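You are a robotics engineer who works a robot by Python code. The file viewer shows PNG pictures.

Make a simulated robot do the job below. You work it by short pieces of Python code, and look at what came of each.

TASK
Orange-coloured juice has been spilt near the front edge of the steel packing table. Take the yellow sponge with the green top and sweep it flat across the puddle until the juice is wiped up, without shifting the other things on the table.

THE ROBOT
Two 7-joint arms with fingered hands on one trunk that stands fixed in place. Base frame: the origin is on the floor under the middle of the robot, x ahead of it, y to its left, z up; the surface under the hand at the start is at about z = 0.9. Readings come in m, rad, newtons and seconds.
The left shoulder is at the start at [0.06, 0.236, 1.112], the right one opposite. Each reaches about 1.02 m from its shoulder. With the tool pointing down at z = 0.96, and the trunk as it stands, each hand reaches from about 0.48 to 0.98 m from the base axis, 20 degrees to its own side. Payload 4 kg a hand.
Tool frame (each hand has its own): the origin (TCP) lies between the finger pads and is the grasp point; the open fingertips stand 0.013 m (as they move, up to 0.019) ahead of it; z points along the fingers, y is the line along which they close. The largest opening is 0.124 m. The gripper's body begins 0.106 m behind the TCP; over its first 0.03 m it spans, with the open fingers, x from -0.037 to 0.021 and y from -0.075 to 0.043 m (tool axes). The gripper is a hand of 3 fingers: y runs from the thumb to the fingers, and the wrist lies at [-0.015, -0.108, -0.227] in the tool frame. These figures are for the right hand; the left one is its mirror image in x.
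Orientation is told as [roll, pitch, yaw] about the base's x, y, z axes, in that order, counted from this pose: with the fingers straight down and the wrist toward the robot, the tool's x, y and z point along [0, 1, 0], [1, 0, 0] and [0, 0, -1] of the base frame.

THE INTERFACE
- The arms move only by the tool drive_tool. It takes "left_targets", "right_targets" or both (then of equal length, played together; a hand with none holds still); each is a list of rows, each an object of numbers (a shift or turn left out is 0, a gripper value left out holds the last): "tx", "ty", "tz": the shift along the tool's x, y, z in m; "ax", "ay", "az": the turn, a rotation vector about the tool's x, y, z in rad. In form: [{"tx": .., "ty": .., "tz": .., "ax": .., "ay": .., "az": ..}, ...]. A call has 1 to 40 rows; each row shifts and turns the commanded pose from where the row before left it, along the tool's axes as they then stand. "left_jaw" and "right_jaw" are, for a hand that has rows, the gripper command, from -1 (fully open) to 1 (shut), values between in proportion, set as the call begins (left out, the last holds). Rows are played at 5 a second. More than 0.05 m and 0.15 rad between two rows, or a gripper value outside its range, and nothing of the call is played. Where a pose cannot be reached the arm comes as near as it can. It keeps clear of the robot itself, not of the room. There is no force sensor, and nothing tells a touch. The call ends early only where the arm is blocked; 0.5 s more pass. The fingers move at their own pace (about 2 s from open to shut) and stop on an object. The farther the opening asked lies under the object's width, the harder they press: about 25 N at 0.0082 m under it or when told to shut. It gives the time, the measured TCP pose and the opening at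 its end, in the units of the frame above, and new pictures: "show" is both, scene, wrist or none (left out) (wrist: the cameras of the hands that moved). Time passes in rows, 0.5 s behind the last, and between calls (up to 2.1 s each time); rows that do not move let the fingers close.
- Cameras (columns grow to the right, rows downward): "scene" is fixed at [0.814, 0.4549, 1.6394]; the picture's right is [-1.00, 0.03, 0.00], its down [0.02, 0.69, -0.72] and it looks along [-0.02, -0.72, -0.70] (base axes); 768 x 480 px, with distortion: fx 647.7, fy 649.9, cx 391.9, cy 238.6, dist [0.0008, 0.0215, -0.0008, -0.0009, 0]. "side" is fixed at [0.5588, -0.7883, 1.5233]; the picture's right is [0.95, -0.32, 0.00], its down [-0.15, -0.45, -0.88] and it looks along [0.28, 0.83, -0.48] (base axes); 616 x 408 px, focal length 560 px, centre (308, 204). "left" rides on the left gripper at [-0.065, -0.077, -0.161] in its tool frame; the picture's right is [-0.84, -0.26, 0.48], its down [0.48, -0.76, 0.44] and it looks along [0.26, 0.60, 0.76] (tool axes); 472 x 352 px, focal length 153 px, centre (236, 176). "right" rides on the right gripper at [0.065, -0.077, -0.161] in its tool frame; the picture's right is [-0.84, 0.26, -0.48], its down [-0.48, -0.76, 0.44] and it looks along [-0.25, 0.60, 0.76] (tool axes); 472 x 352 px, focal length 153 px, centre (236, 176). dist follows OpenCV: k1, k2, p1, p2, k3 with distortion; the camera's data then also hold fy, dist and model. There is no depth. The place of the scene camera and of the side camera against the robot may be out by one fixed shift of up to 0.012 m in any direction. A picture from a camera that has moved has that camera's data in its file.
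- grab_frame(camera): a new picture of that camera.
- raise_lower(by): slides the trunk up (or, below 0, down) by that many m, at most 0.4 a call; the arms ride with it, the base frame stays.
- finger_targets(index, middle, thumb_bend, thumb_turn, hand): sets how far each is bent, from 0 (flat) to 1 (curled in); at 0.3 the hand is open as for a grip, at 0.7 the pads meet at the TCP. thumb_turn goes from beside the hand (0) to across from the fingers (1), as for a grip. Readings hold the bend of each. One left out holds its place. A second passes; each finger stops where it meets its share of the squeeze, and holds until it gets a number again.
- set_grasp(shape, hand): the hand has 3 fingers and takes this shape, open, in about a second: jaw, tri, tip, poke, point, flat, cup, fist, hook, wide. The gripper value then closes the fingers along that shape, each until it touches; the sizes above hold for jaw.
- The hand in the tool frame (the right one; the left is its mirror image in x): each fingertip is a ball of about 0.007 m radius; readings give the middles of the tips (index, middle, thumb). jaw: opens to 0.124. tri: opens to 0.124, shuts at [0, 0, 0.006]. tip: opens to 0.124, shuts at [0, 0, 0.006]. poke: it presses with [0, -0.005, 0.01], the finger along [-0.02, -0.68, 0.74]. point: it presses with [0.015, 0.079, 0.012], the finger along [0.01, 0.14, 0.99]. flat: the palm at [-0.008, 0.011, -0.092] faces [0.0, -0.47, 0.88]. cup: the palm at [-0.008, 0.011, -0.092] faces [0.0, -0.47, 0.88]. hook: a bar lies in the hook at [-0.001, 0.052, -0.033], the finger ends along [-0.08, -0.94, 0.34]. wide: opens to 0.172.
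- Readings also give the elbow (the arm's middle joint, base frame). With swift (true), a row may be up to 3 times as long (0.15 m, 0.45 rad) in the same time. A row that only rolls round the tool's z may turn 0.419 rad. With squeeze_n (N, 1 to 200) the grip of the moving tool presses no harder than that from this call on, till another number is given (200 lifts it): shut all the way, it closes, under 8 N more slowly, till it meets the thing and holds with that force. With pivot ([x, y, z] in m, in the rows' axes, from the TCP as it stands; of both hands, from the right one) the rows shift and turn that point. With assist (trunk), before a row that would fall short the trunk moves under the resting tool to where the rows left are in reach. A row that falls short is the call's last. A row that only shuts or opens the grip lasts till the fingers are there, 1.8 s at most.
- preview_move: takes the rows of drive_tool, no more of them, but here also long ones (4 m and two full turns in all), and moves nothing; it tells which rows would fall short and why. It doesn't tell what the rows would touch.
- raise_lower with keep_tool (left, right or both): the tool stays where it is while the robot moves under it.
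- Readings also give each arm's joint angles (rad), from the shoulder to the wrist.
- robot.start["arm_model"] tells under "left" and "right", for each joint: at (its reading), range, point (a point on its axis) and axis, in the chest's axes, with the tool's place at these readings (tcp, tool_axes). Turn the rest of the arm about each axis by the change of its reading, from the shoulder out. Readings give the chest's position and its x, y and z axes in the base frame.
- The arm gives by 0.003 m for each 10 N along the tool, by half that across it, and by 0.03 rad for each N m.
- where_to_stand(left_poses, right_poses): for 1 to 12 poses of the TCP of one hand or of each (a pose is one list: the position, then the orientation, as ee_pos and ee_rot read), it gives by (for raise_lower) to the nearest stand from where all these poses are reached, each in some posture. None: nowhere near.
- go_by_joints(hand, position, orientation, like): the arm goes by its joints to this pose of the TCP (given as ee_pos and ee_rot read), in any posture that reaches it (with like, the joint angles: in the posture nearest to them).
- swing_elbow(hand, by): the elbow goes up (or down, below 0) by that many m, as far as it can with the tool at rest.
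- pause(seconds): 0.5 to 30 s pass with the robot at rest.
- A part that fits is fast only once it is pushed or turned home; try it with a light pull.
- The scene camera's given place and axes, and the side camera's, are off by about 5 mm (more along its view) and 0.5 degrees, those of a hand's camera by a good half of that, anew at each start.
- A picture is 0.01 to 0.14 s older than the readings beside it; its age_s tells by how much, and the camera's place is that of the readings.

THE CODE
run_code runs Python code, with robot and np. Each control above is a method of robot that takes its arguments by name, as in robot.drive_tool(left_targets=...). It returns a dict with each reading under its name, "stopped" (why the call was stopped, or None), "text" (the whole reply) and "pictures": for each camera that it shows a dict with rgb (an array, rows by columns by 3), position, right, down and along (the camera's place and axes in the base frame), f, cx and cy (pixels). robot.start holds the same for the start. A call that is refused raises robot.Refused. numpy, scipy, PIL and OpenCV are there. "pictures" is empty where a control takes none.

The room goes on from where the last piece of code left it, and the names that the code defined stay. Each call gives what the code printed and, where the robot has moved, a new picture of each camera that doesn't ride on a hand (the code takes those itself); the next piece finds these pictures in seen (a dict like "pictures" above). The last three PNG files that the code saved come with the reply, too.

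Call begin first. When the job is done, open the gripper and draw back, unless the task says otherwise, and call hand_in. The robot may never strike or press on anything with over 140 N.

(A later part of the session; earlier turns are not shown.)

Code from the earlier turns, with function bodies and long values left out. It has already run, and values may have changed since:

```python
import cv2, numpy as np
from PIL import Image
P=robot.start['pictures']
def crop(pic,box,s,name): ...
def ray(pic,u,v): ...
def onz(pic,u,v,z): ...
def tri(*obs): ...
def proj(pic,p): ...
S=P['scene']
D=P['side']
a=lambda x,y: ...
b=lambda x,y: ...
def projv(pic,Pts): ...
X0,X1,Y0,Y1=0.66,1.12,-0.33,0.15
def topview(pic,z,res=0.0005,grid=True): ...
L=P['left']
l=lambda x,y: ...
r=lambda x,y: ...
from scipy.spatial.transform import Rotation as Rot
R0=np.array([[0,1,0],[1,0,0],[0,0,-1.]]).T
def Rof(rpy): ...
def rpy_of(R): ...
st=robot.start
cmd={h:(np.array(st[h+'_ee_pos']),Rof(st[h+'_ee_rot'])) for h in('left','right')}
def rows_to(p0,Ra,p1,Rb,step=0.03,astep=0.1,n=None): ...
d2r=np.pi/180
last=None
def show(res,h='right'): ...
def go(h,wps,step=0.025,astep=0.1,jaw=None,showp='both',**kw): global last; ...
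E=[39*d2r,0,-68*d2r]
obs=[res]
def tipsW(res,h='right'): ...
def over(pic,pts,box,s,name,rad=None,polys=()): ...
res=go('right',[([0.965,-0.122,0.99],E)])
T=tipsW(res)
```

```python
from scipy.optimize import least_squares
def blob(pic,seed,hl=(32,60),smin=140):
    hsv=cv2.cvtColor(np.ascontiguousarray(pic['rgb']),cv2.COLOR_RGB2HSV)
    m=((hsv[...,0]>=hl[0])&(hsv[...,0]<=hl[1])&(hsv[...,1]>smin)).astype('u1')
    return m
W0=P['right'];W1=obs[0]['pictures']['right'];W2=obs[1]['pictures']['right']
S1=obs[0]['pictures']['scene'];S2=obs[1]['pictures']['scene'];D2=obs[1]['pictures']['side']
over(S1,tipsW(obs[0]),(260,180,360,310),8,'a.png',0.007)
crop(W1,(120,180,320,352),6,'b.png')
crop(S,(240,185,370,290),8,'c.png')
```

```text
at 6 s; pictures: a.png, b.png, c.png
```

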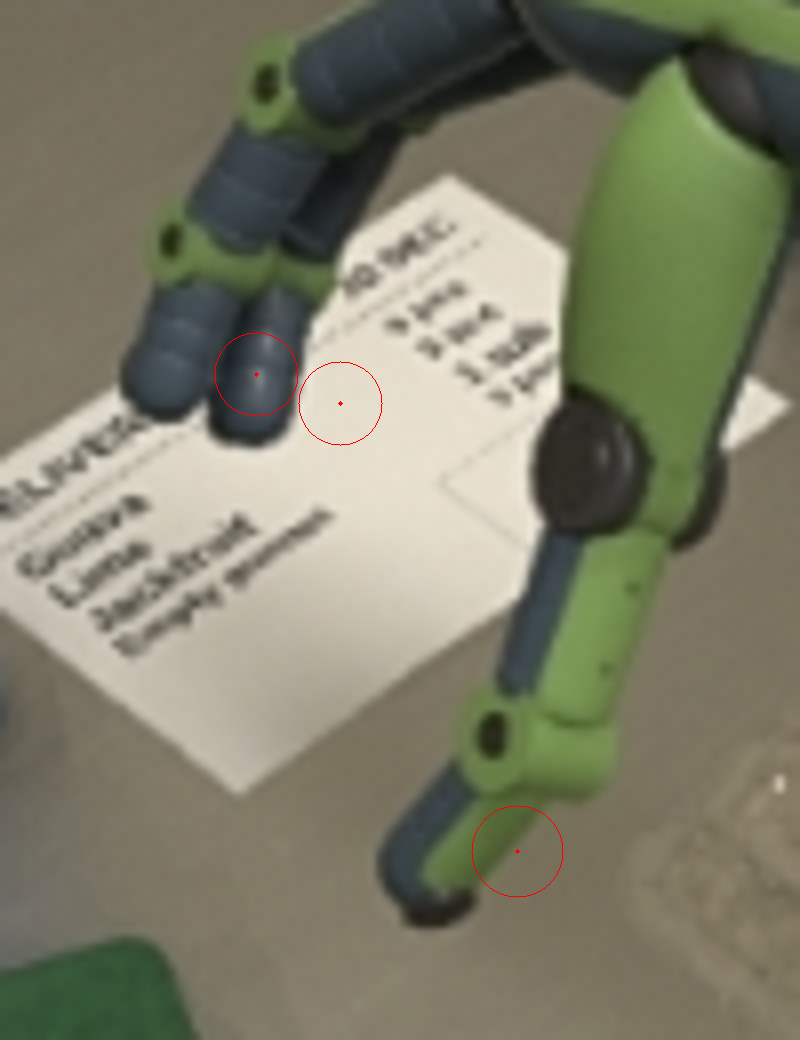

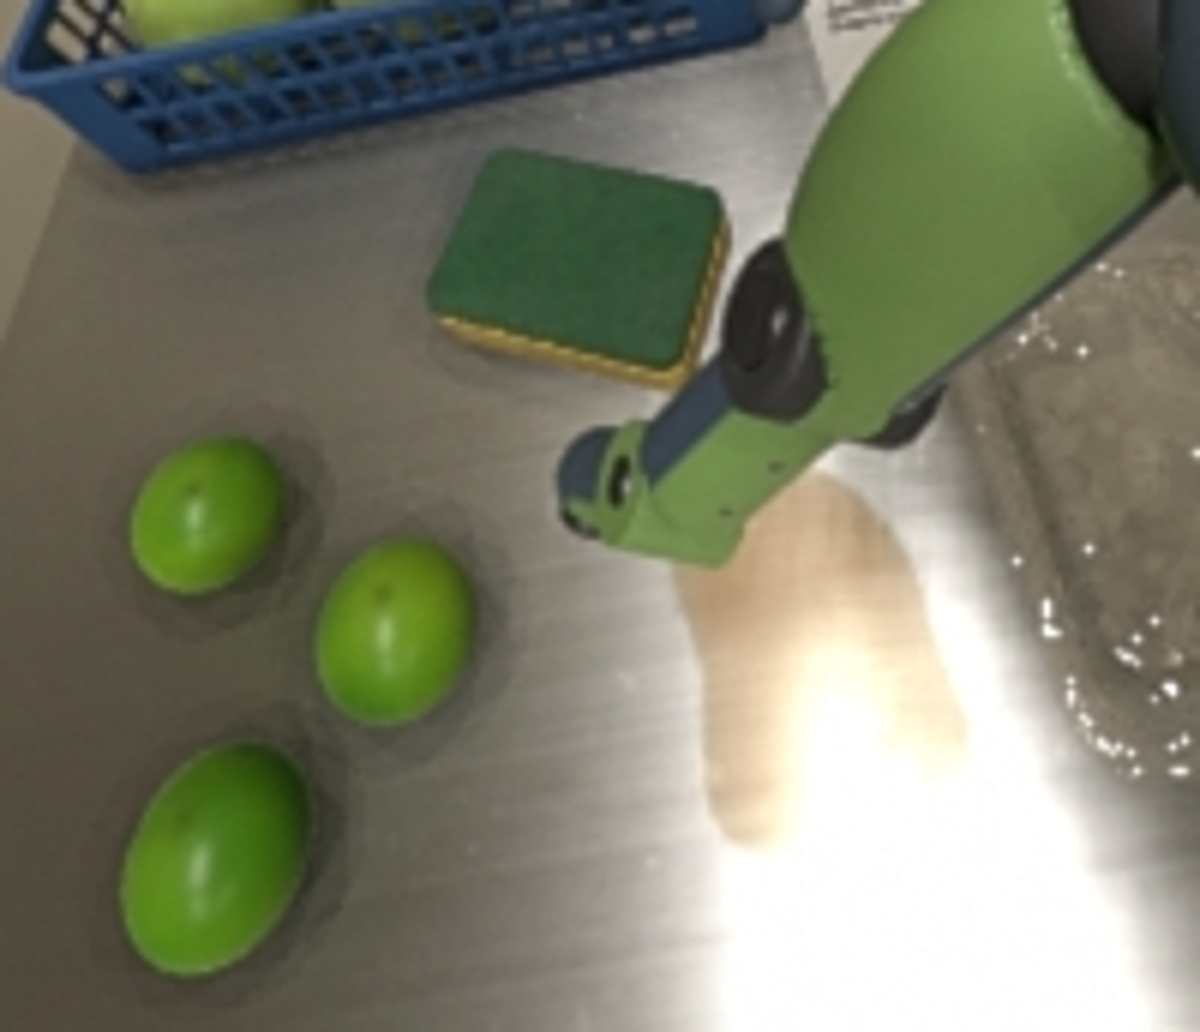

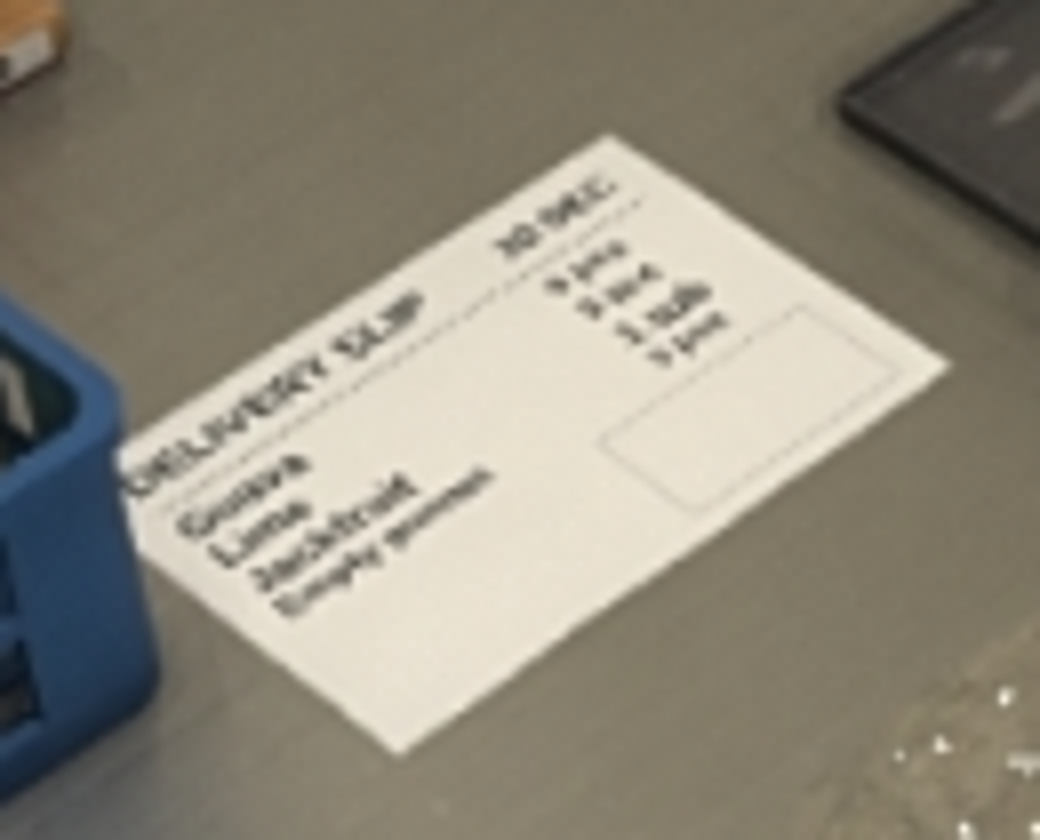

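```python
def px(x0,y0,s): return lambda x,y:(x0+x/s-.5,y0+y/s-.5)
A_=px(170,230,4);B_=px(250,210,5);H_=px(0,0,2);w1=px(120,180,6);w2=px(130,130,5);s1=px(260,180,8);s2=px(190,210,6);d2=px(330,200,7);sp=px(240,185,8)
O=[] # cam,pic,name or point,uv,sigma
def add(c,pic,n,uv,s=0.7):O.append((c,pic,n,np.array(uv),s))
for n,(p,q,s,t,w) in dict(l1=((379,670),(617,264),(619,255),(290,167),(395,629)),l2=((130,726),(775,204),(586,237),(306,144),(208,513)),l3=((349,849),(558,181),(583,274),(255,143),(217,855))).items():
    add('scene',S,n,A_(*p));add('side',D,n,B_(*q));add('left',L,n,H_(*s));add('right',W0,n,H_(*t));add('right',W1,n,w1(*w))
add('right',W2,'l2',w2(99,792))
add('scene',S,'pa',sp(399,758));add('side',D,'pa',B_(882,701));add('left',L,'pa',H_(768,184));add('right',W0,'pa',H_(402,251))
add('scene',S,'pb',sp(953,365));add('left',L,'pb',H_(937,169));add('right',W0,'pb',H_(431,318))
add('scene',S,'pc',sp(610,133));add('left',L,'pc',H_(939,109));add('right',W0,'pc',H_(476,313))
for n,(p,q,w) in dict(A=((172,345),(992,398),(497,144)),B=((436,262),(815,508),(727,192)),C=((490,398),(674,418),(679,368)),D=((215,486),(856,310),(420,304))).items():
    add('scene',S,n,A_(*p),1);add('side',D,n,B_(*q),1);add('right',W1,n,w1(*w),1)
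add('right',W2,'A',w2(416,360),1);add('right',W2,'D',w2(341,543),1)
T1=tipsW(obs[0]);T2=tipsW(obs[1])
add('scene',S1,T1[0],s1(163,378));add('scene',S1,T1[1],s1(250,405));add('scene',S1,T1[2],s1(425,872),1)
add('scene',S2,T2[0],s2(298,328),1);add('scene',S2,T2[1],s2(360,345),1);add('scene',S2,T2[2],s2(460,692),1)
add('side',D2,T2[1],d2(752,594),2);add('side',D2,T2[0],d2(803,535),2)
add('right',W2,T2[0],w2(551,215),1.5);add('right',W2,T2[1],w2(600,243),1.5);add('right',W2,T2[2],w2(443,650),1.5)
names=sorted({o[2] for o in O if isinstance(o[2],str)});cams=['scene','side','left','right']
def corr(pic,c):
    M=np.stack([pic['right'],pic['down'],pic['along']],1)
    M2=M@Rot.from_rotvec(c[3:]).as_matrix()
    q=dict(pic);q['position']=np.array(pic['position'])+M@c[:3];q['right'],q['down'],q['along']=M2.T
    return q
x0=np.concatenate([np.zeros(24)]+[tri(*[(o[1],*o[3]) for o in O if isinstance(o[2],str) and o[2]==n])[0] for n in names])
def resid(x):
    C={c:x[6*i:6*i+6] for i,c in enumerate(cams)};Pn={n:x[24+3*i:27+3*i] for i,n in enumerate(names)}
    r=[]
    for c,pic,n,uv,s in O:
        r+=list((proj(corr(pic,C[c]),Pn[n] if isinstance(n,str) else n)-uv)/s)
    for c in cams:
        r+=list(C[c][:3]/(0.008 if c in('scene','side') else 0.003))+list(C[c][3:]/(0.008 if c in('scene','side') else 0.005))
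    r+=[(Pn['pa'][2]-Pn[k][2])/0.0005 for k in('pb','pc')]+[(Pn['A'][2]-Pn[k][2])/0.0005 for k in 'BCD']
    return np.array(r)
sol=least_squares(resid,x0,loss='soft_l1');x=sol.x
CC={c:x[6*i:6*i+6] for i,c in enumerate(cams)};Pn={n:x[24+3*i:27+3*i] for i,n in enumerate(names)}
print(CC);print(Pn);print(np.round(resid(x)[:2*len(O)].reshape(-1,2),1).T)
cen=np.mean([Pn[k] for k in 'ABCD'],0);u=(Pn['A']-Pn['B']+Pn['D']-Pn['C'])/2;v=(Pn['C']-Pn['B']+Pn['D']-Pn['A'])/2
print(cen,np.linalg.norm(u),np.arctan2(u[1],u[0])/d2r,np.linalg.norm(v),np.arctan2(v[1],v[0])/d2r)
Image.fromarray(topview(corr(S,CC['scene']),Pn['pa'][2])).save('a.png')
Image.fromarray(topview(corr(W1,CC['right']),Pn['pa'][2])).save('b.png')
```

```text
{'scene': array([ 0.0133, -0.0034,  0.0105, -0.0036, -0.0011,  0.0036]), 'side': array([-0.0023,  0.0062, -0.0031, -0.0042,  0.0034,  0.0046]), 'left': array([-0.0003, -0.0002, -0.0001,  0.0006,  0.0017, -0.0027]), 'right': array([-0.0032,  0.0032, -0.001 , -0.0029, -0.0015,  0.0019])}
{'A': array([ 1.0354, -0.1351,  0.9273]), 'B': array([ 0.9474, -0.1686,  0.9274]), 'C': array([ 0.9241, -0.1095,  0.9273]), 'D': array([ 1.0125, -0.0752,  0.9273]), 'l1': array([ 0.9512, -0.008 ,  0.9186]), 'l2': array([1.0262, 0.0094, 0.9182]), 'l3': array([0.9536, 0.0527, 0.9178]), 'pa': array([ 0.9408, -0.2279,  0.8984]), 'pb': array([ 0.8347, -0.3324,  0.8984]), 'pc': array([ 0.9094, -0.4063,  0.8984])}
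[[ 0.1  0.3 -0.2  0.5  0.4  0.4  0.1  0.5  0.2 -0.3 -0.1  0.2  0.3  0.
   0.1 -0.2 -0.6 -0.6 -0.7 -0.2  0.1 -0.3 -0.2  0.   0.4 -0.1  0.5  1.
  -0.5  0.1  0.1  0.3 -0.5 -0.4  0.1 -0.5 -0.6 -0.2  0.4  0.1  1.2  1.
   0.3 -0.9 -0.5 -1.1  0.3 -0.2 -0.6 -0.8 -0. ]
 [ 0.1 -0.1  0.  -0.4  0.2  0.3  0.  -0.2 -0.1  0.3 -0.1 -0.   0.5 -0.2
   0.1 -0.4 -0.9  0.4  0.5  0.5 -0.2 -0.1  0.4  0.6 -0.5 -1.1  0.  -0.5
   0.2  0.8  0.2 -0.4 -0.6 -0.1  0.4 -0.4  0.4  0.4  0.2 -0.1  0.2  0.5
  -1.2  0.3  0.4 -0.5 -0.3 -0.3  0.1  0.5 -0.5]]
[ 0.9798 -0.1221  0.9273] 0.09448666326327326 21.027541459738973 0.0638137160161338 111.18137473573353
at 6 s; pictures: a.png, b.png
```

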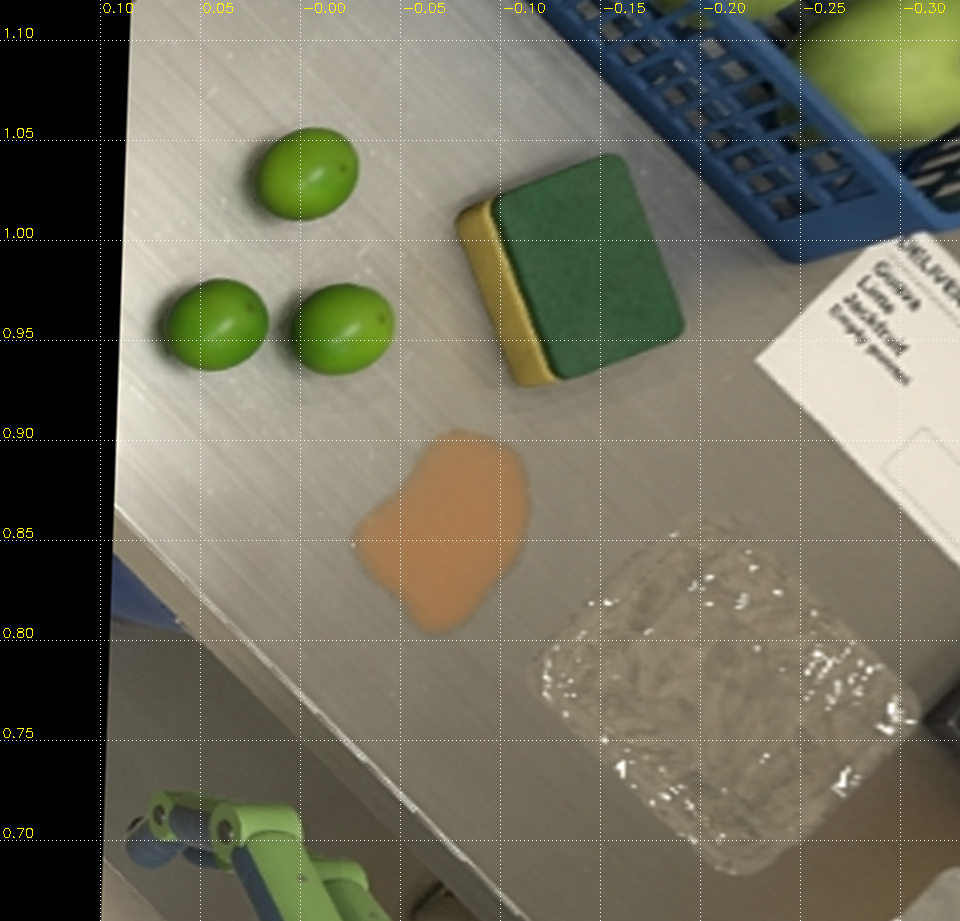

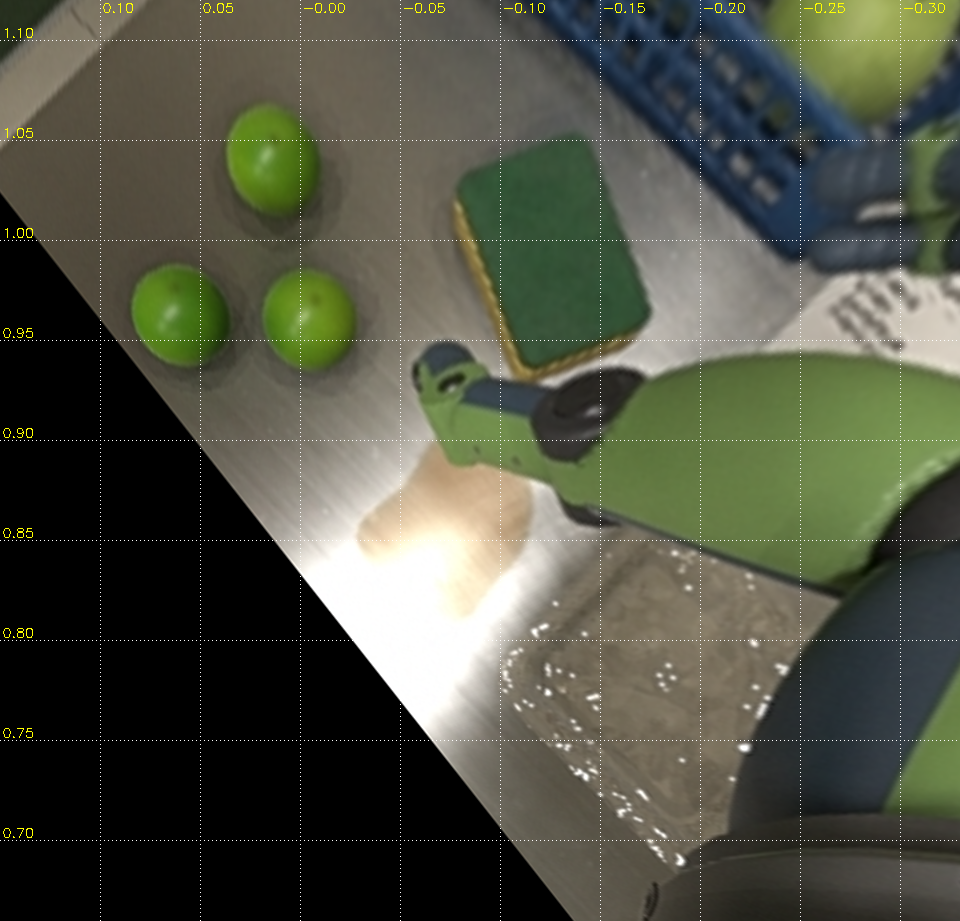

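```python
ZT=0.899
def pics():
    return {c:corr(robot.grab_frame(camera=c)['pictures'][c],CC[c]) for c in('scene','side','right')}
def look(res,boxes=((190,230,370,400),(330,220,480,360),(140,130,320,310)),polys=()):
    p=pics();T=tipsW(res)
    for c,bx,n in zip(('scene','side','right'),boxes,'abc'):
        over(p[c],T,bx,900/(bx[2]-bx[0]),n+'.png',0.007,polys)
    return p
E=[36*d2r,0,-69*d2r]
res=go('right',[([0.972,-0.122,0.975],E),([0.976,-0.1205,0.943],E)],step=0.012,showp='none')
print(tipsW(res))
pp=look(res)
```

```text
t 7.8 pos [0.9768, -0.1223, 0.9442] rot deg [ 36.1  -0.3 -69.3] gap 0.0963 stopped None
  bend [0.39, 0.39, 0.37, 0.99] tips [[0.008, 0.055, 0.0046], [-0.0089, 0.0542, 0.0048], [0.0007, -0.0565, 0.0042]]
  q [-0.236, 1.333, -0.096, 0.627, -1.157, 0.827, 2.208] elbow [0.4443, -0.1724, 1.1952] chest [0.0032, 0.0011, 1.1118]
  err mm [ 0.8 -1.8  1.2] rot err deg [-0.29 -0.21 -0.27]
[array([ 1.0048, -0.1705,  0.9455]), array([ 0.9919, -0.1746,  0.9354]), array([ 0.9597, -0.0684,  0.9409])]
at 8 s; pictures: scene, side, a.png, b.png, c.png
```

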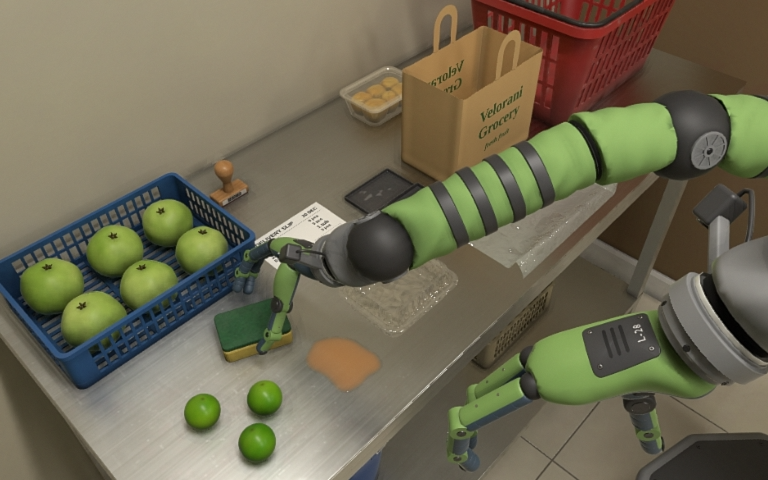

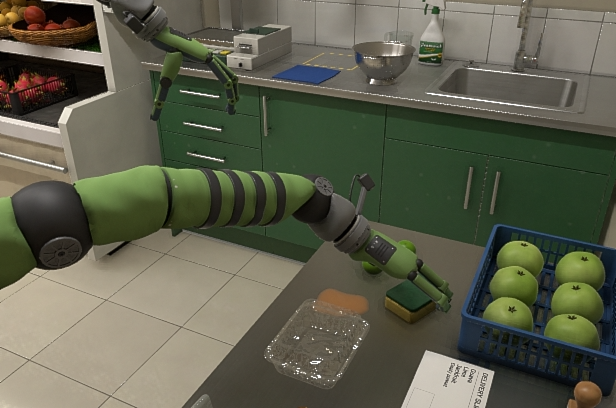

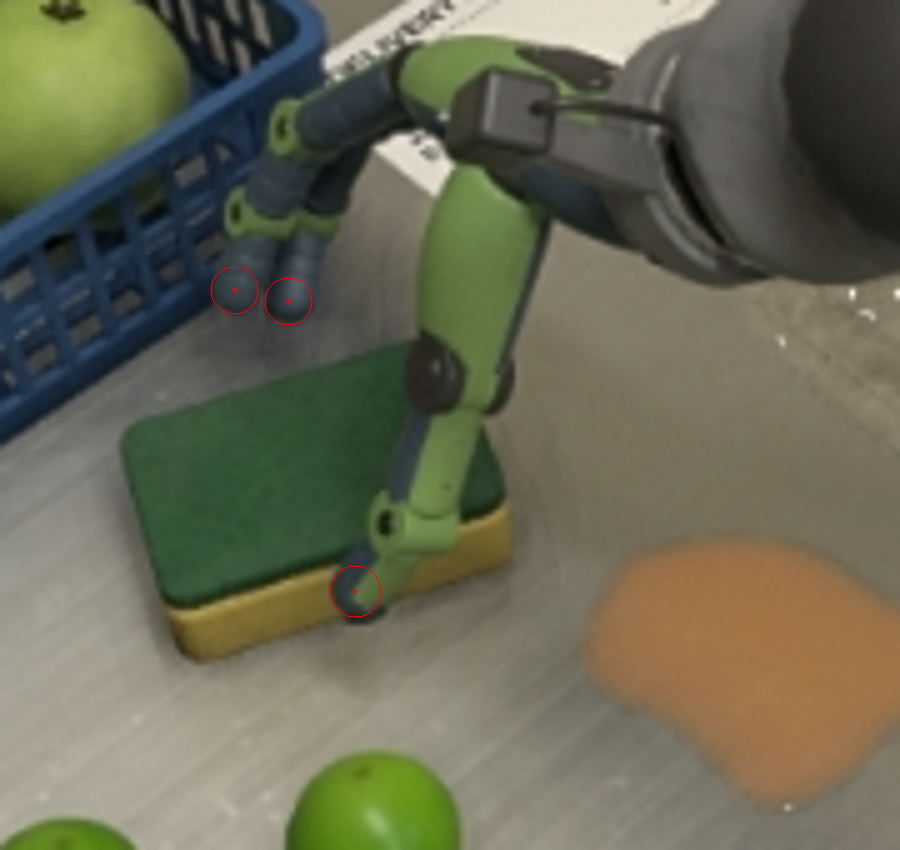

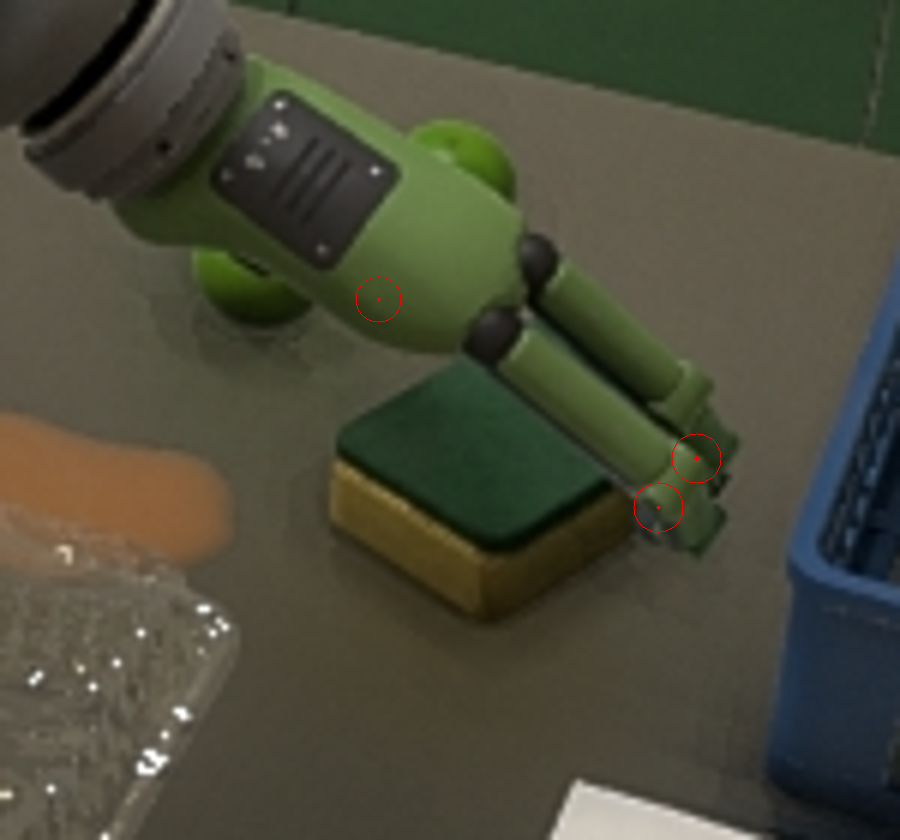

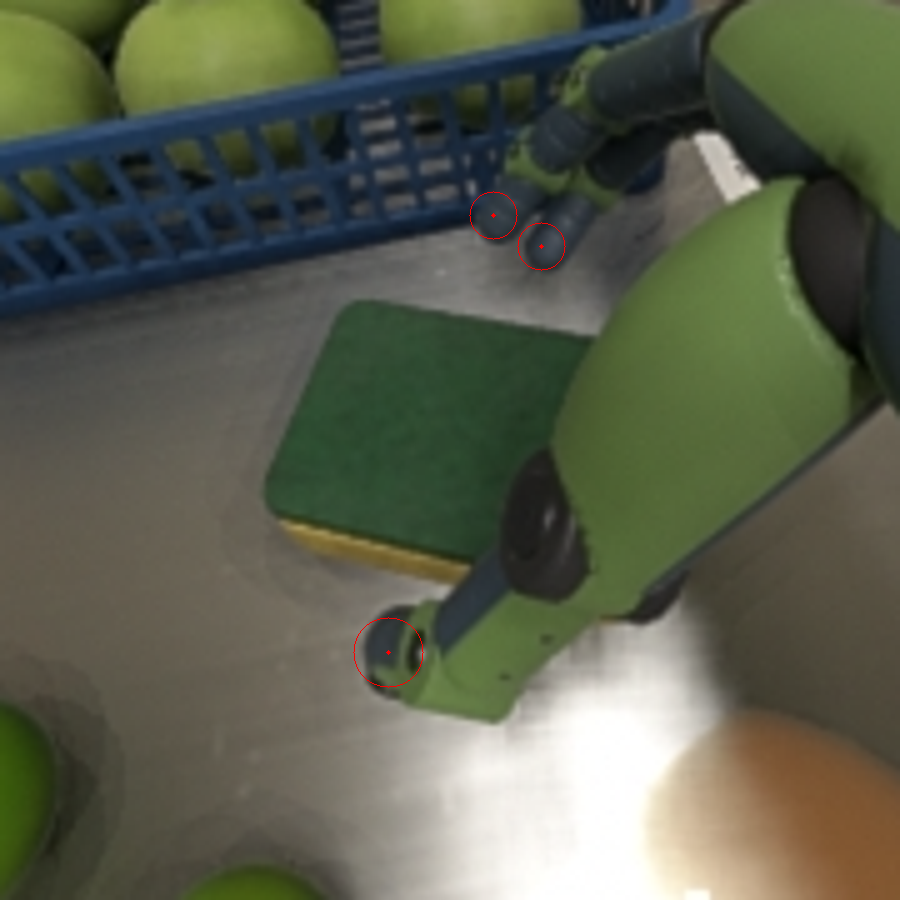

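```python
res=go('right',[([0.9762,-0.1212,0.9188],E)],step=0.007,showp='none')
print(tipsW(res))
if abs(res['right_ee_pos'][2]-0.9195)<0.003:
    res=robot.drive_tool(right_targets=[{}]*10,right_jaw=1,squeeze_n=20);show(res);print(tipsW(res))
pp=look(res)
```

```text
t 9.8 pos [0.9772, -0.1219, 0.9202] rot deg [ 36.1  -0.3 -69.3] gap 0.0963 stopped None
  bend [0.39, 0.39, 0.37, 0.99] tips [[0.008, 0.055, 0.0046], [-0.0089, 0.0542, 0.0048], [0.0007, -0.0565, 0.0042]]
  q [-0.229, 1.37, -0.108, 0.609, -1.161, 0.81, 2.229] elbow [0.4477, -0.1709, 1.1777] chest [0.0032, 0.0011, 1.1118]
  err mm [ 1.  -0.7  1.4] rot err deg [-0.29 -0.21 -0.27]
[array([ 1.0052, -0.1701,  0.9215]), array([ 0.9923, -0.1742,  0.9114]), array([ 0.9601, -0.068 ,  0.9169])]
t 13.3 pos [0.9769, -0.1215, 0.9206] rot deg [ 36.1  -0.3 -69.3] gap 0.0506 stopped None
  bend [0.63, 0.63, 0.43, 0.99] tips [[0.0073, 0.0172, 0.0052], [-0.0081, 0.0178, 0.0064], [0.0, -0.0503, 0.0043]]
  q [-0.23, 1.37, -0.11, 0.611, -1.161, 0.81, 2.231] elbow [0.4461, -0.1689, 1.1811] chest [0.0031, 0.0011, 1.1118]
[array([ 0.9914, -0.1344,  0.9208]), array([ 0.9806, -0.1392,  0.9108]), array([ 0.9615, -0.0736,  0.9168])]
at 13 s; pictures: scene, side, a.png, b.png, c.png
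```

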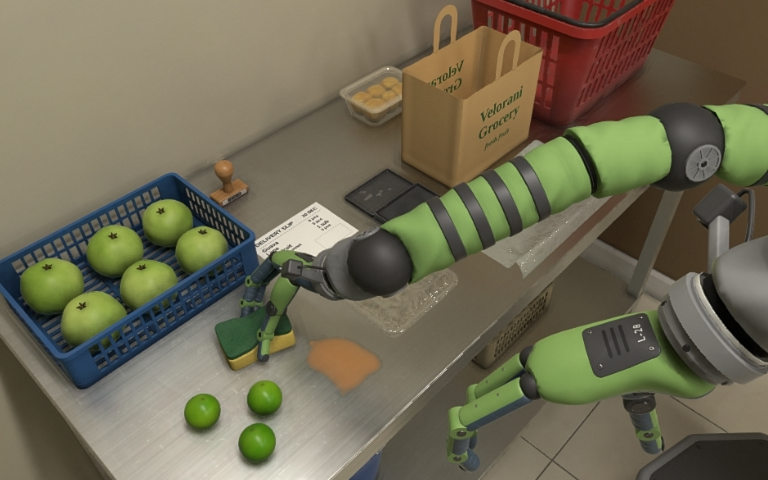

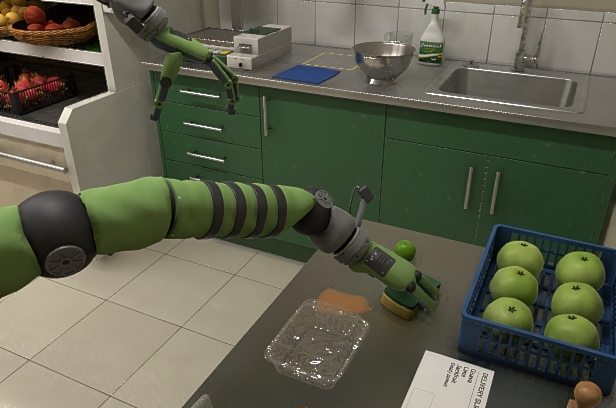

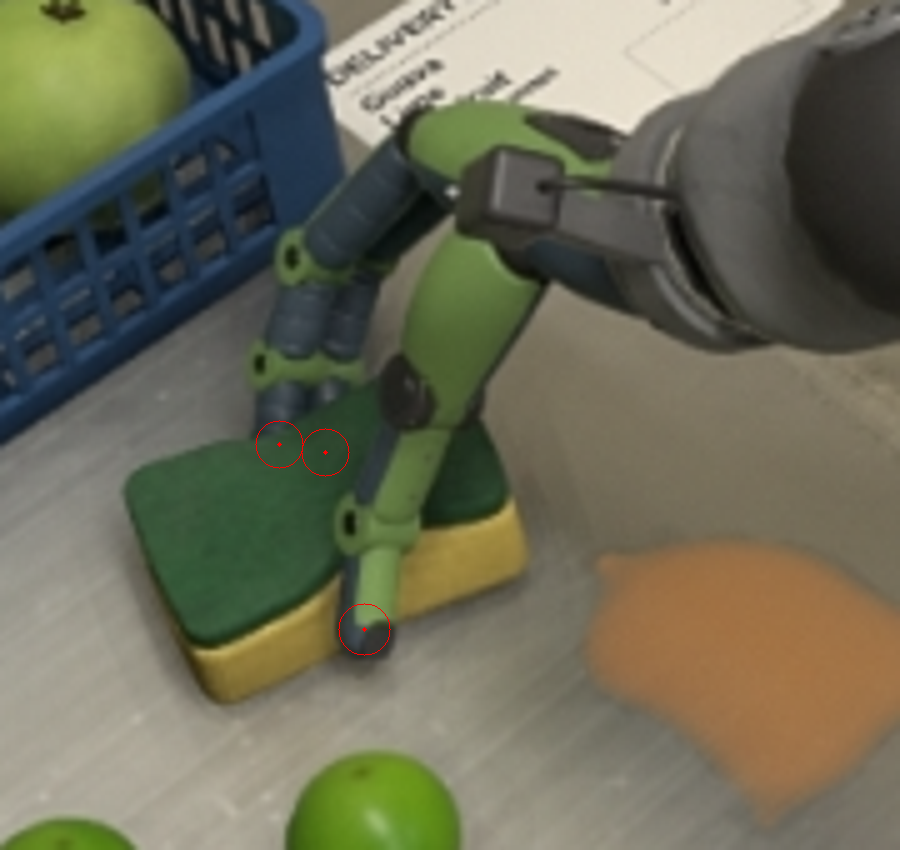

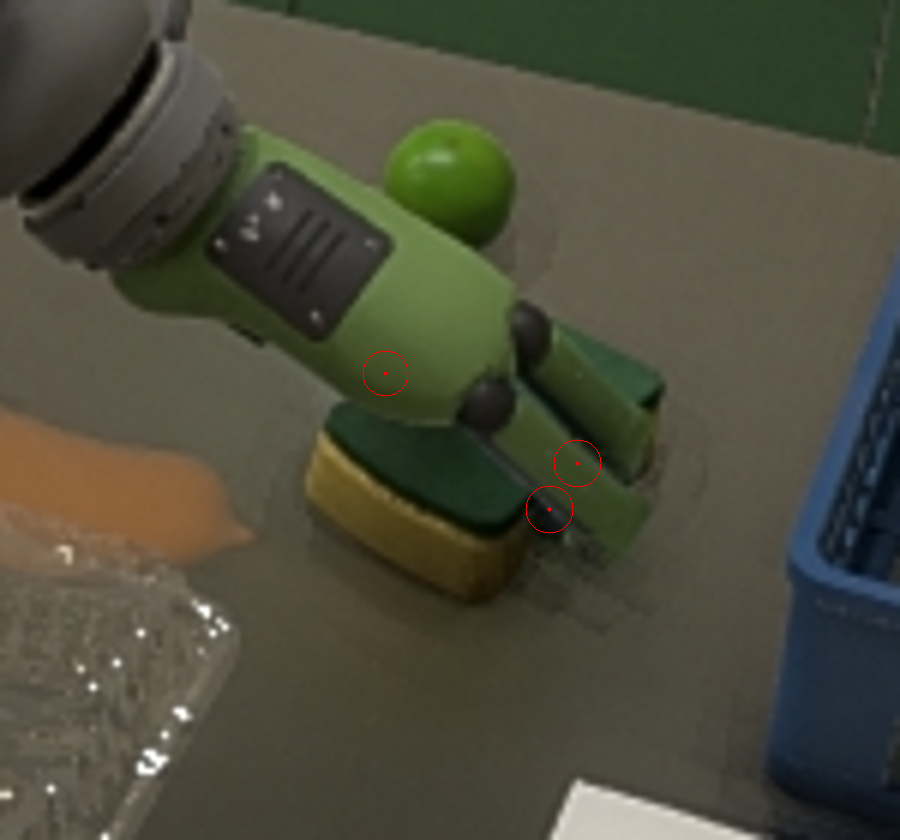

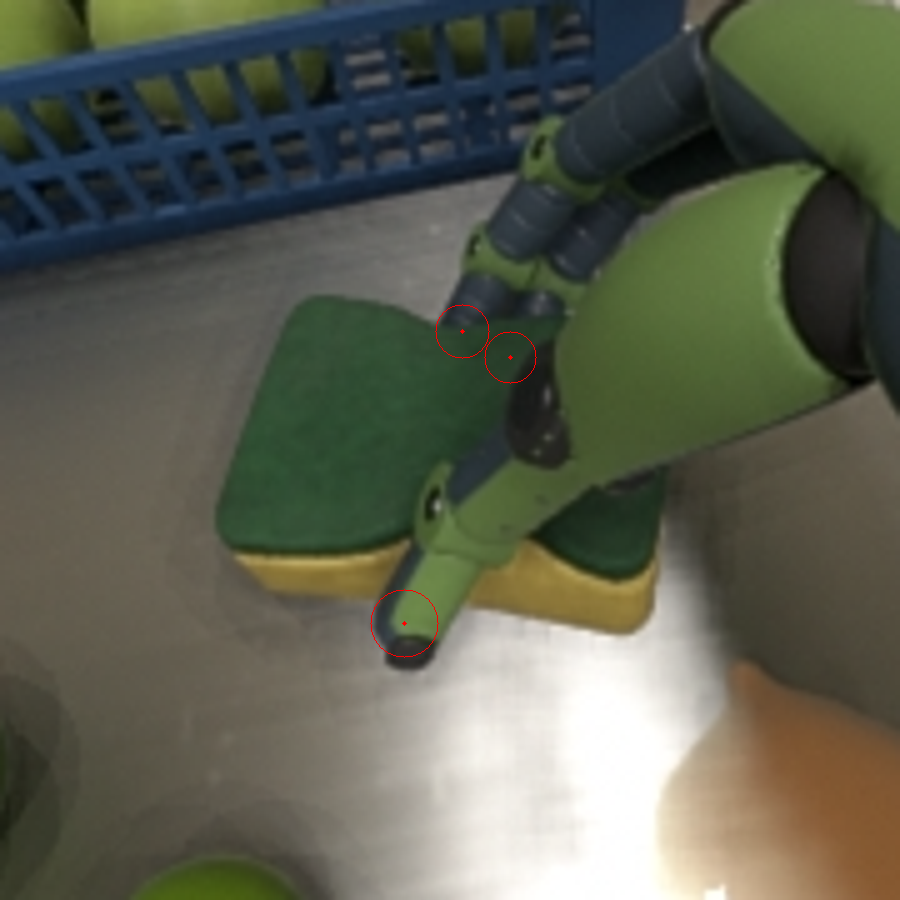

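```python
sa=px(190,230,5);sb=px(330,220,6);sc=px(140,130,5)
def t3(a=None,b=None,c=None,p=None):
    p=p or pp;o=[]
    if a:o.append((p['scene'],*sa(*a)))
    if b:o.append((p['side'],*sb(*b)))
    if c:o.append((p['right'],*sc(*c)))
    return tri(*o)
print('C bottom',t3((527,574),(305,497),(645,634)))
print('C green/yellow',t3((512,503),(322,432),(645,580)))
print('D bottom',t3((222,704),None,(268,594)))
print('D green/yellow',t3((197,650),None,(222,550)))
print('A top',t3((122,476),(668,383),(303,292)))
lp=corr(robot.grab_frame(camera='left')['pictures']['left'],CC['left'])
crop(lp,(280,70,400,170),8,'a.png')
Image.fromarray(topview(pp['scene'],ZT)).save('b.png')
```

```text
C bottom (array([ 0.9219, -0.1021,  0.9018]), [0.0006, 0.0008, 0.0006])
C green/yellow (array([ 0.924 , -0.1056,  0.9277]), [0.0009, 0.0006, 0.0007])
D bottom (array([ 0.9991, -0.0619,  0.8996]), [0.0016, 0.0016])
D green/yellow (array([ 1.0021, -0.0624,  0.9239]), [0.0011, 0.0011])
A top (array([ 1.0303, -0.1183,  0.9282]), [0.0009, 0.0008, 0.0004])
at 13 s; pictures: a.png, b.png
```

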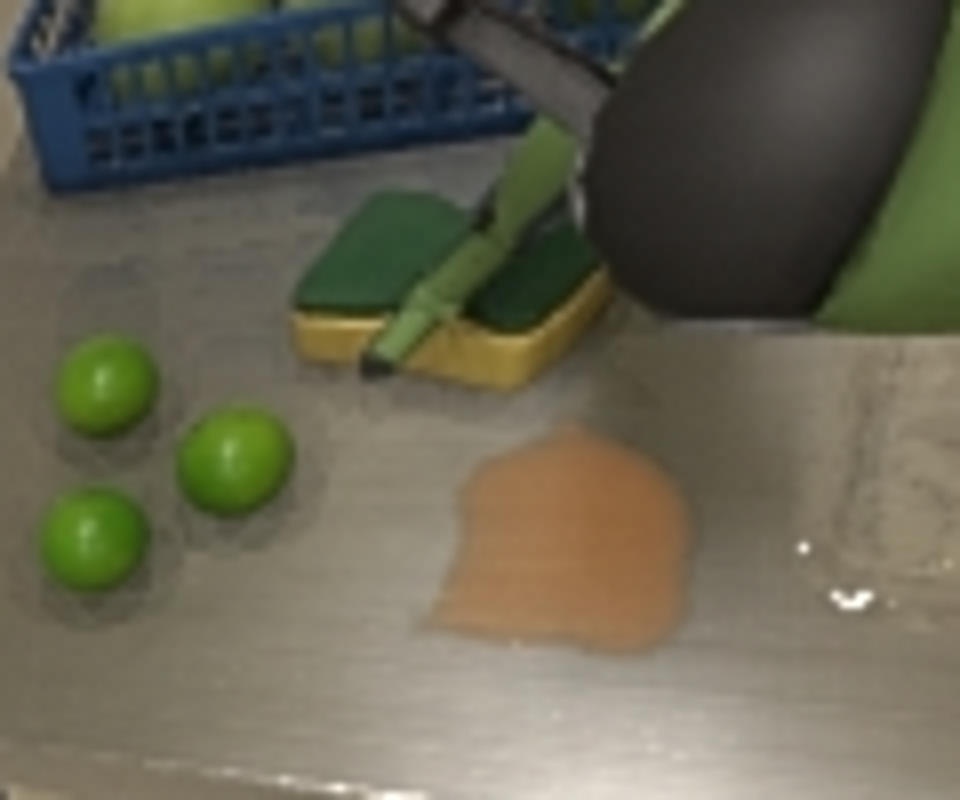

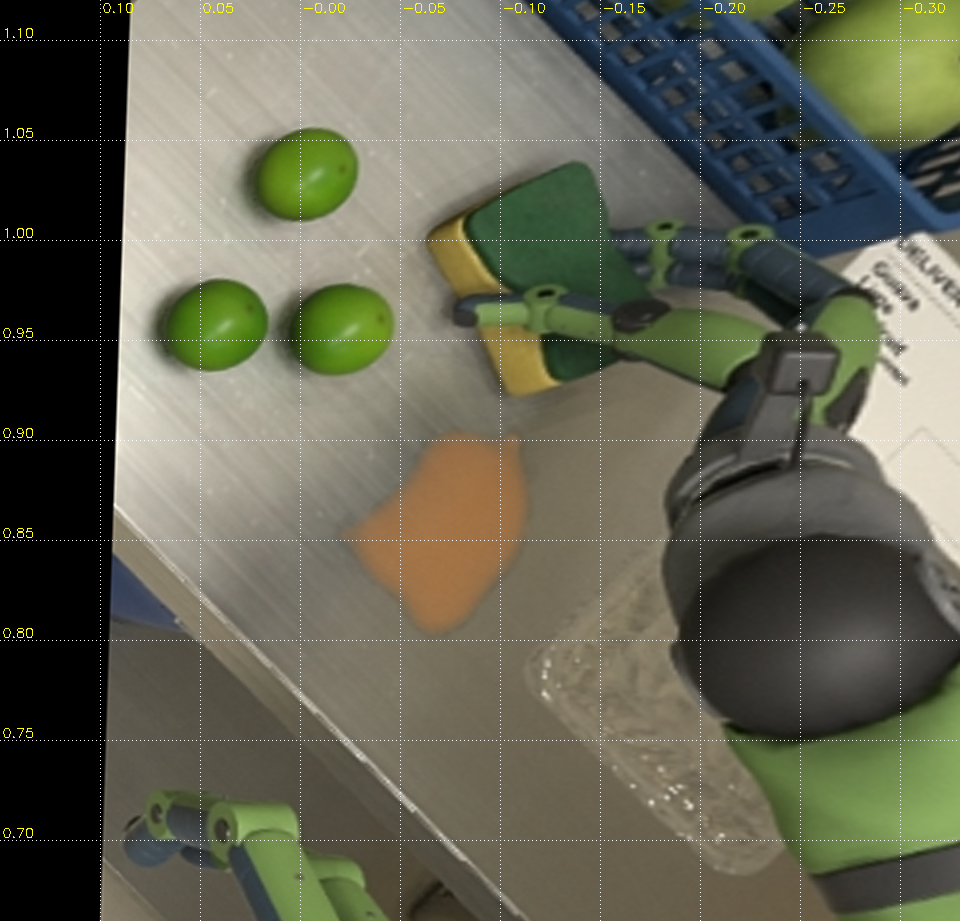

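```python
G0=(cmd['right'][0].copy(),cmd['right'][1].copy());G0meas=np.array(res['right_ee_pos'])
Sc=corr(S,CC['scene']);Dc=corr(D,CC['side'])
nv=np.array([1,1,0])/2**.5;mv=np.array([1,-1,0])/2**.5
for n_,(p,q) in dict(p1=((670,245),(605,565)),p4=((905,425),(290,435))).items():
    w=tri((Sc,*A_(*p)),(Dc,*B_(*q)))[0];print(n_,w,w@nv,w@mv)
def juice(pic):
    im=topview(pic,ZT,0.001,False);hsv=cv2.cvtColor(im,cv2.COLOR_RGB2HSV)
    m=(hsv[...,0]<17)&(hsv[...,0]>5)&(hsv[...,1]>90)&(hsv[...,2]>90)
    i,j=np.nonzero(m);Pts=np.stack([X1-i*.001,Y1-j*.001,0*i],1)
    Pts=Pts[(Pts@nv>0.46)&(Pts@nv<0.66)&(Pts@mv>0.54)&(Pts@mv<0.82)]
    return Pts
J=juice(pp['scene']);print(len(J),'n',(J@nv).min(),(J@nv).max(),'m',(J@mv).min(),(J@mv).max())
res=go('right',[(G0[0]+[-0.003,0,0.015],G0[1]),(G0[0]+[-0.02,-0.005,0.04],G0[1])],step=0.008,showp='none')
pp=look(res)
```

```text
p1 [ 0.8664 -0.1744  0.9301] 0.4893161070660468 0.735959061231783
p4 [ 0.7878 -0.087   0.9367] 0.49551320766089807 0.6185970778705843
5403 n 0.5161879502661797 0.587605735166021 m 0.6137686860699232 0.7134707422172265
t 15.2 pos [0.955, -0.1281, 0.9597] rot deg [ 36.1  -0.3 -69.3] gap 0.0153 stopped None
  bend [0.73, 0.71, 0.57, 1.0] tips [[0.0033, -0.0045, 0.003], [-0.0092, 0.0001, 0.0057], [-0.001, -0.028, 0.0075]]
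  q [-0.251, 1.213, -0.098, 0.836, -1.237, 0.801, 2.325] elbow [0.4346, -0.1865, 1.2401] chest [0.0024, 0.0018, 1.1128]
  err mm [-1.2 -1.9  0.9] rot err deg [-0.29 -0.21 -0.27]
at 15 s; pictures: scene, side, a.png, b.png, c.png
```

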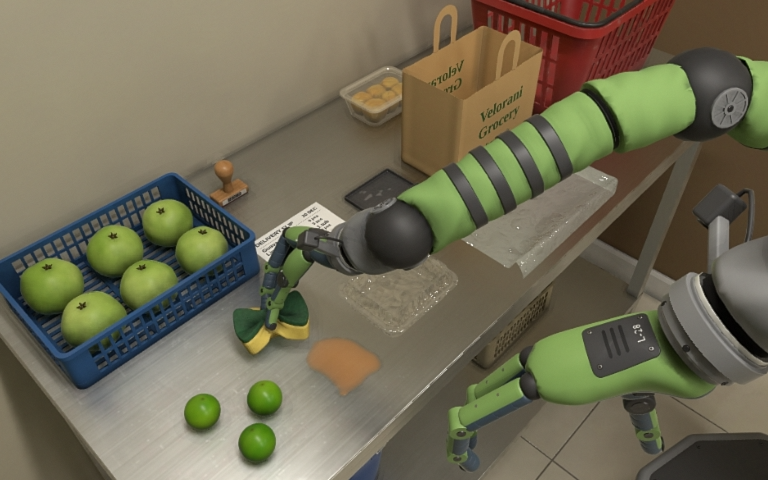

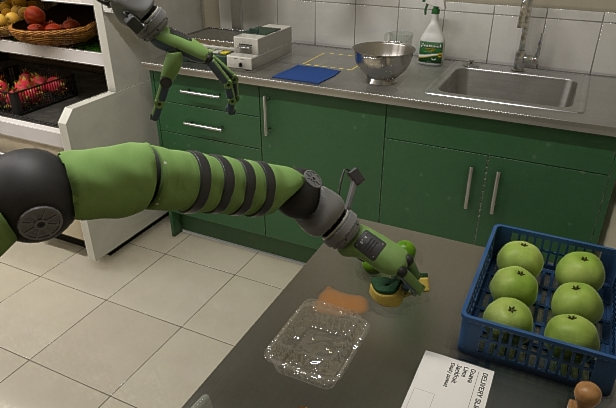

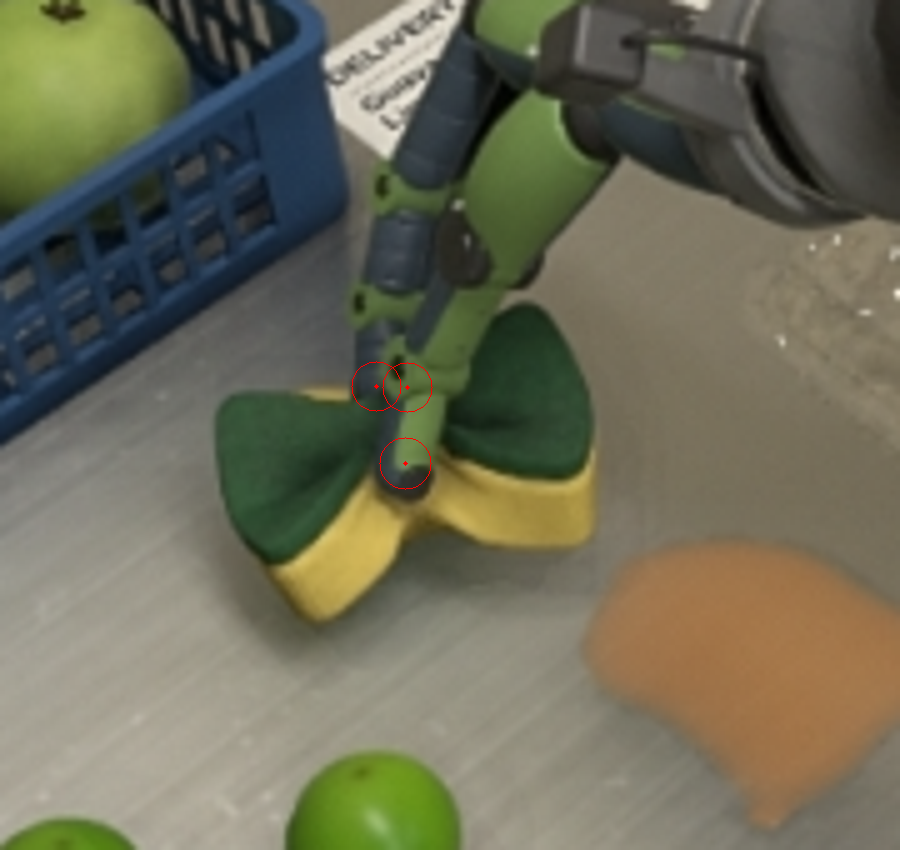

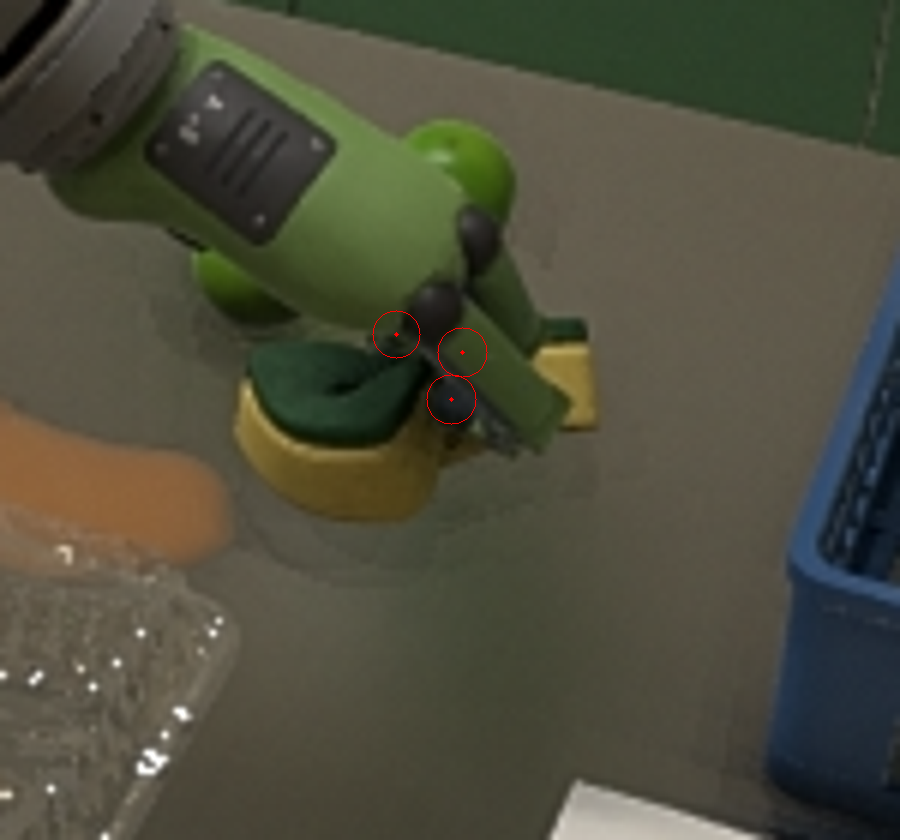

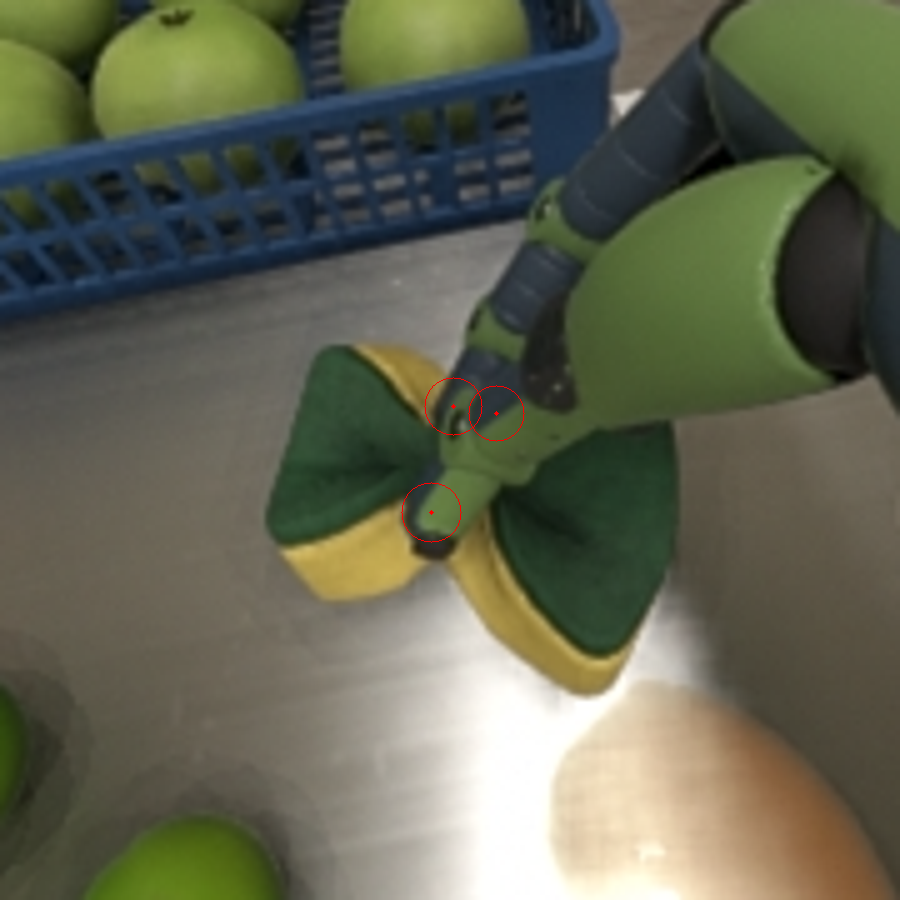

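```python
print('C bottom',t3((594,545),(237,432),(605,696)))
print('C green/yellow',t3((582,478),(247,375),(610,658)))
print('D bottom',t3((322,623),None,(320,600)))
print('D green/yellow',t3((272,566),None,(275,545)))
print('A top',t3((222,398),(585,320),(330,346)))
print(tipsW(res))
lp=corr(robot.grab_frame(camera='left')['pictures']['left'],CC['left'])
crop(lp,(280,60,400,160),8,'a.png')
```

```text
C bottom (array([ 0.9012, -0.0949,  0.9246]), [0.0014, 0.0019, 0.0012])
C green/yellow (array([ 0.9021, -0.0986,  0.9478]), [0.0005, 0.0012, 0.0007])
D bottom (array([ 0.9716, -0.074 ,  0.9188]), [0.0009, 0.0009])
D green/yellow (array([ 0.9812, -0.0763,  0.9406]), [0.0014, 0.0014])
A top (array([ 0.9976, -0.1195,  0.9581]), [0.0013, 0.0007, 0.002])
[array([ 0.9576, -0.1223,  0.9592]), array([ 0.9512, -0.1297,  0.9497]), array([ 0.9485, -0.1007,  0.9529])]
at 15 s; pictures: a.png
```

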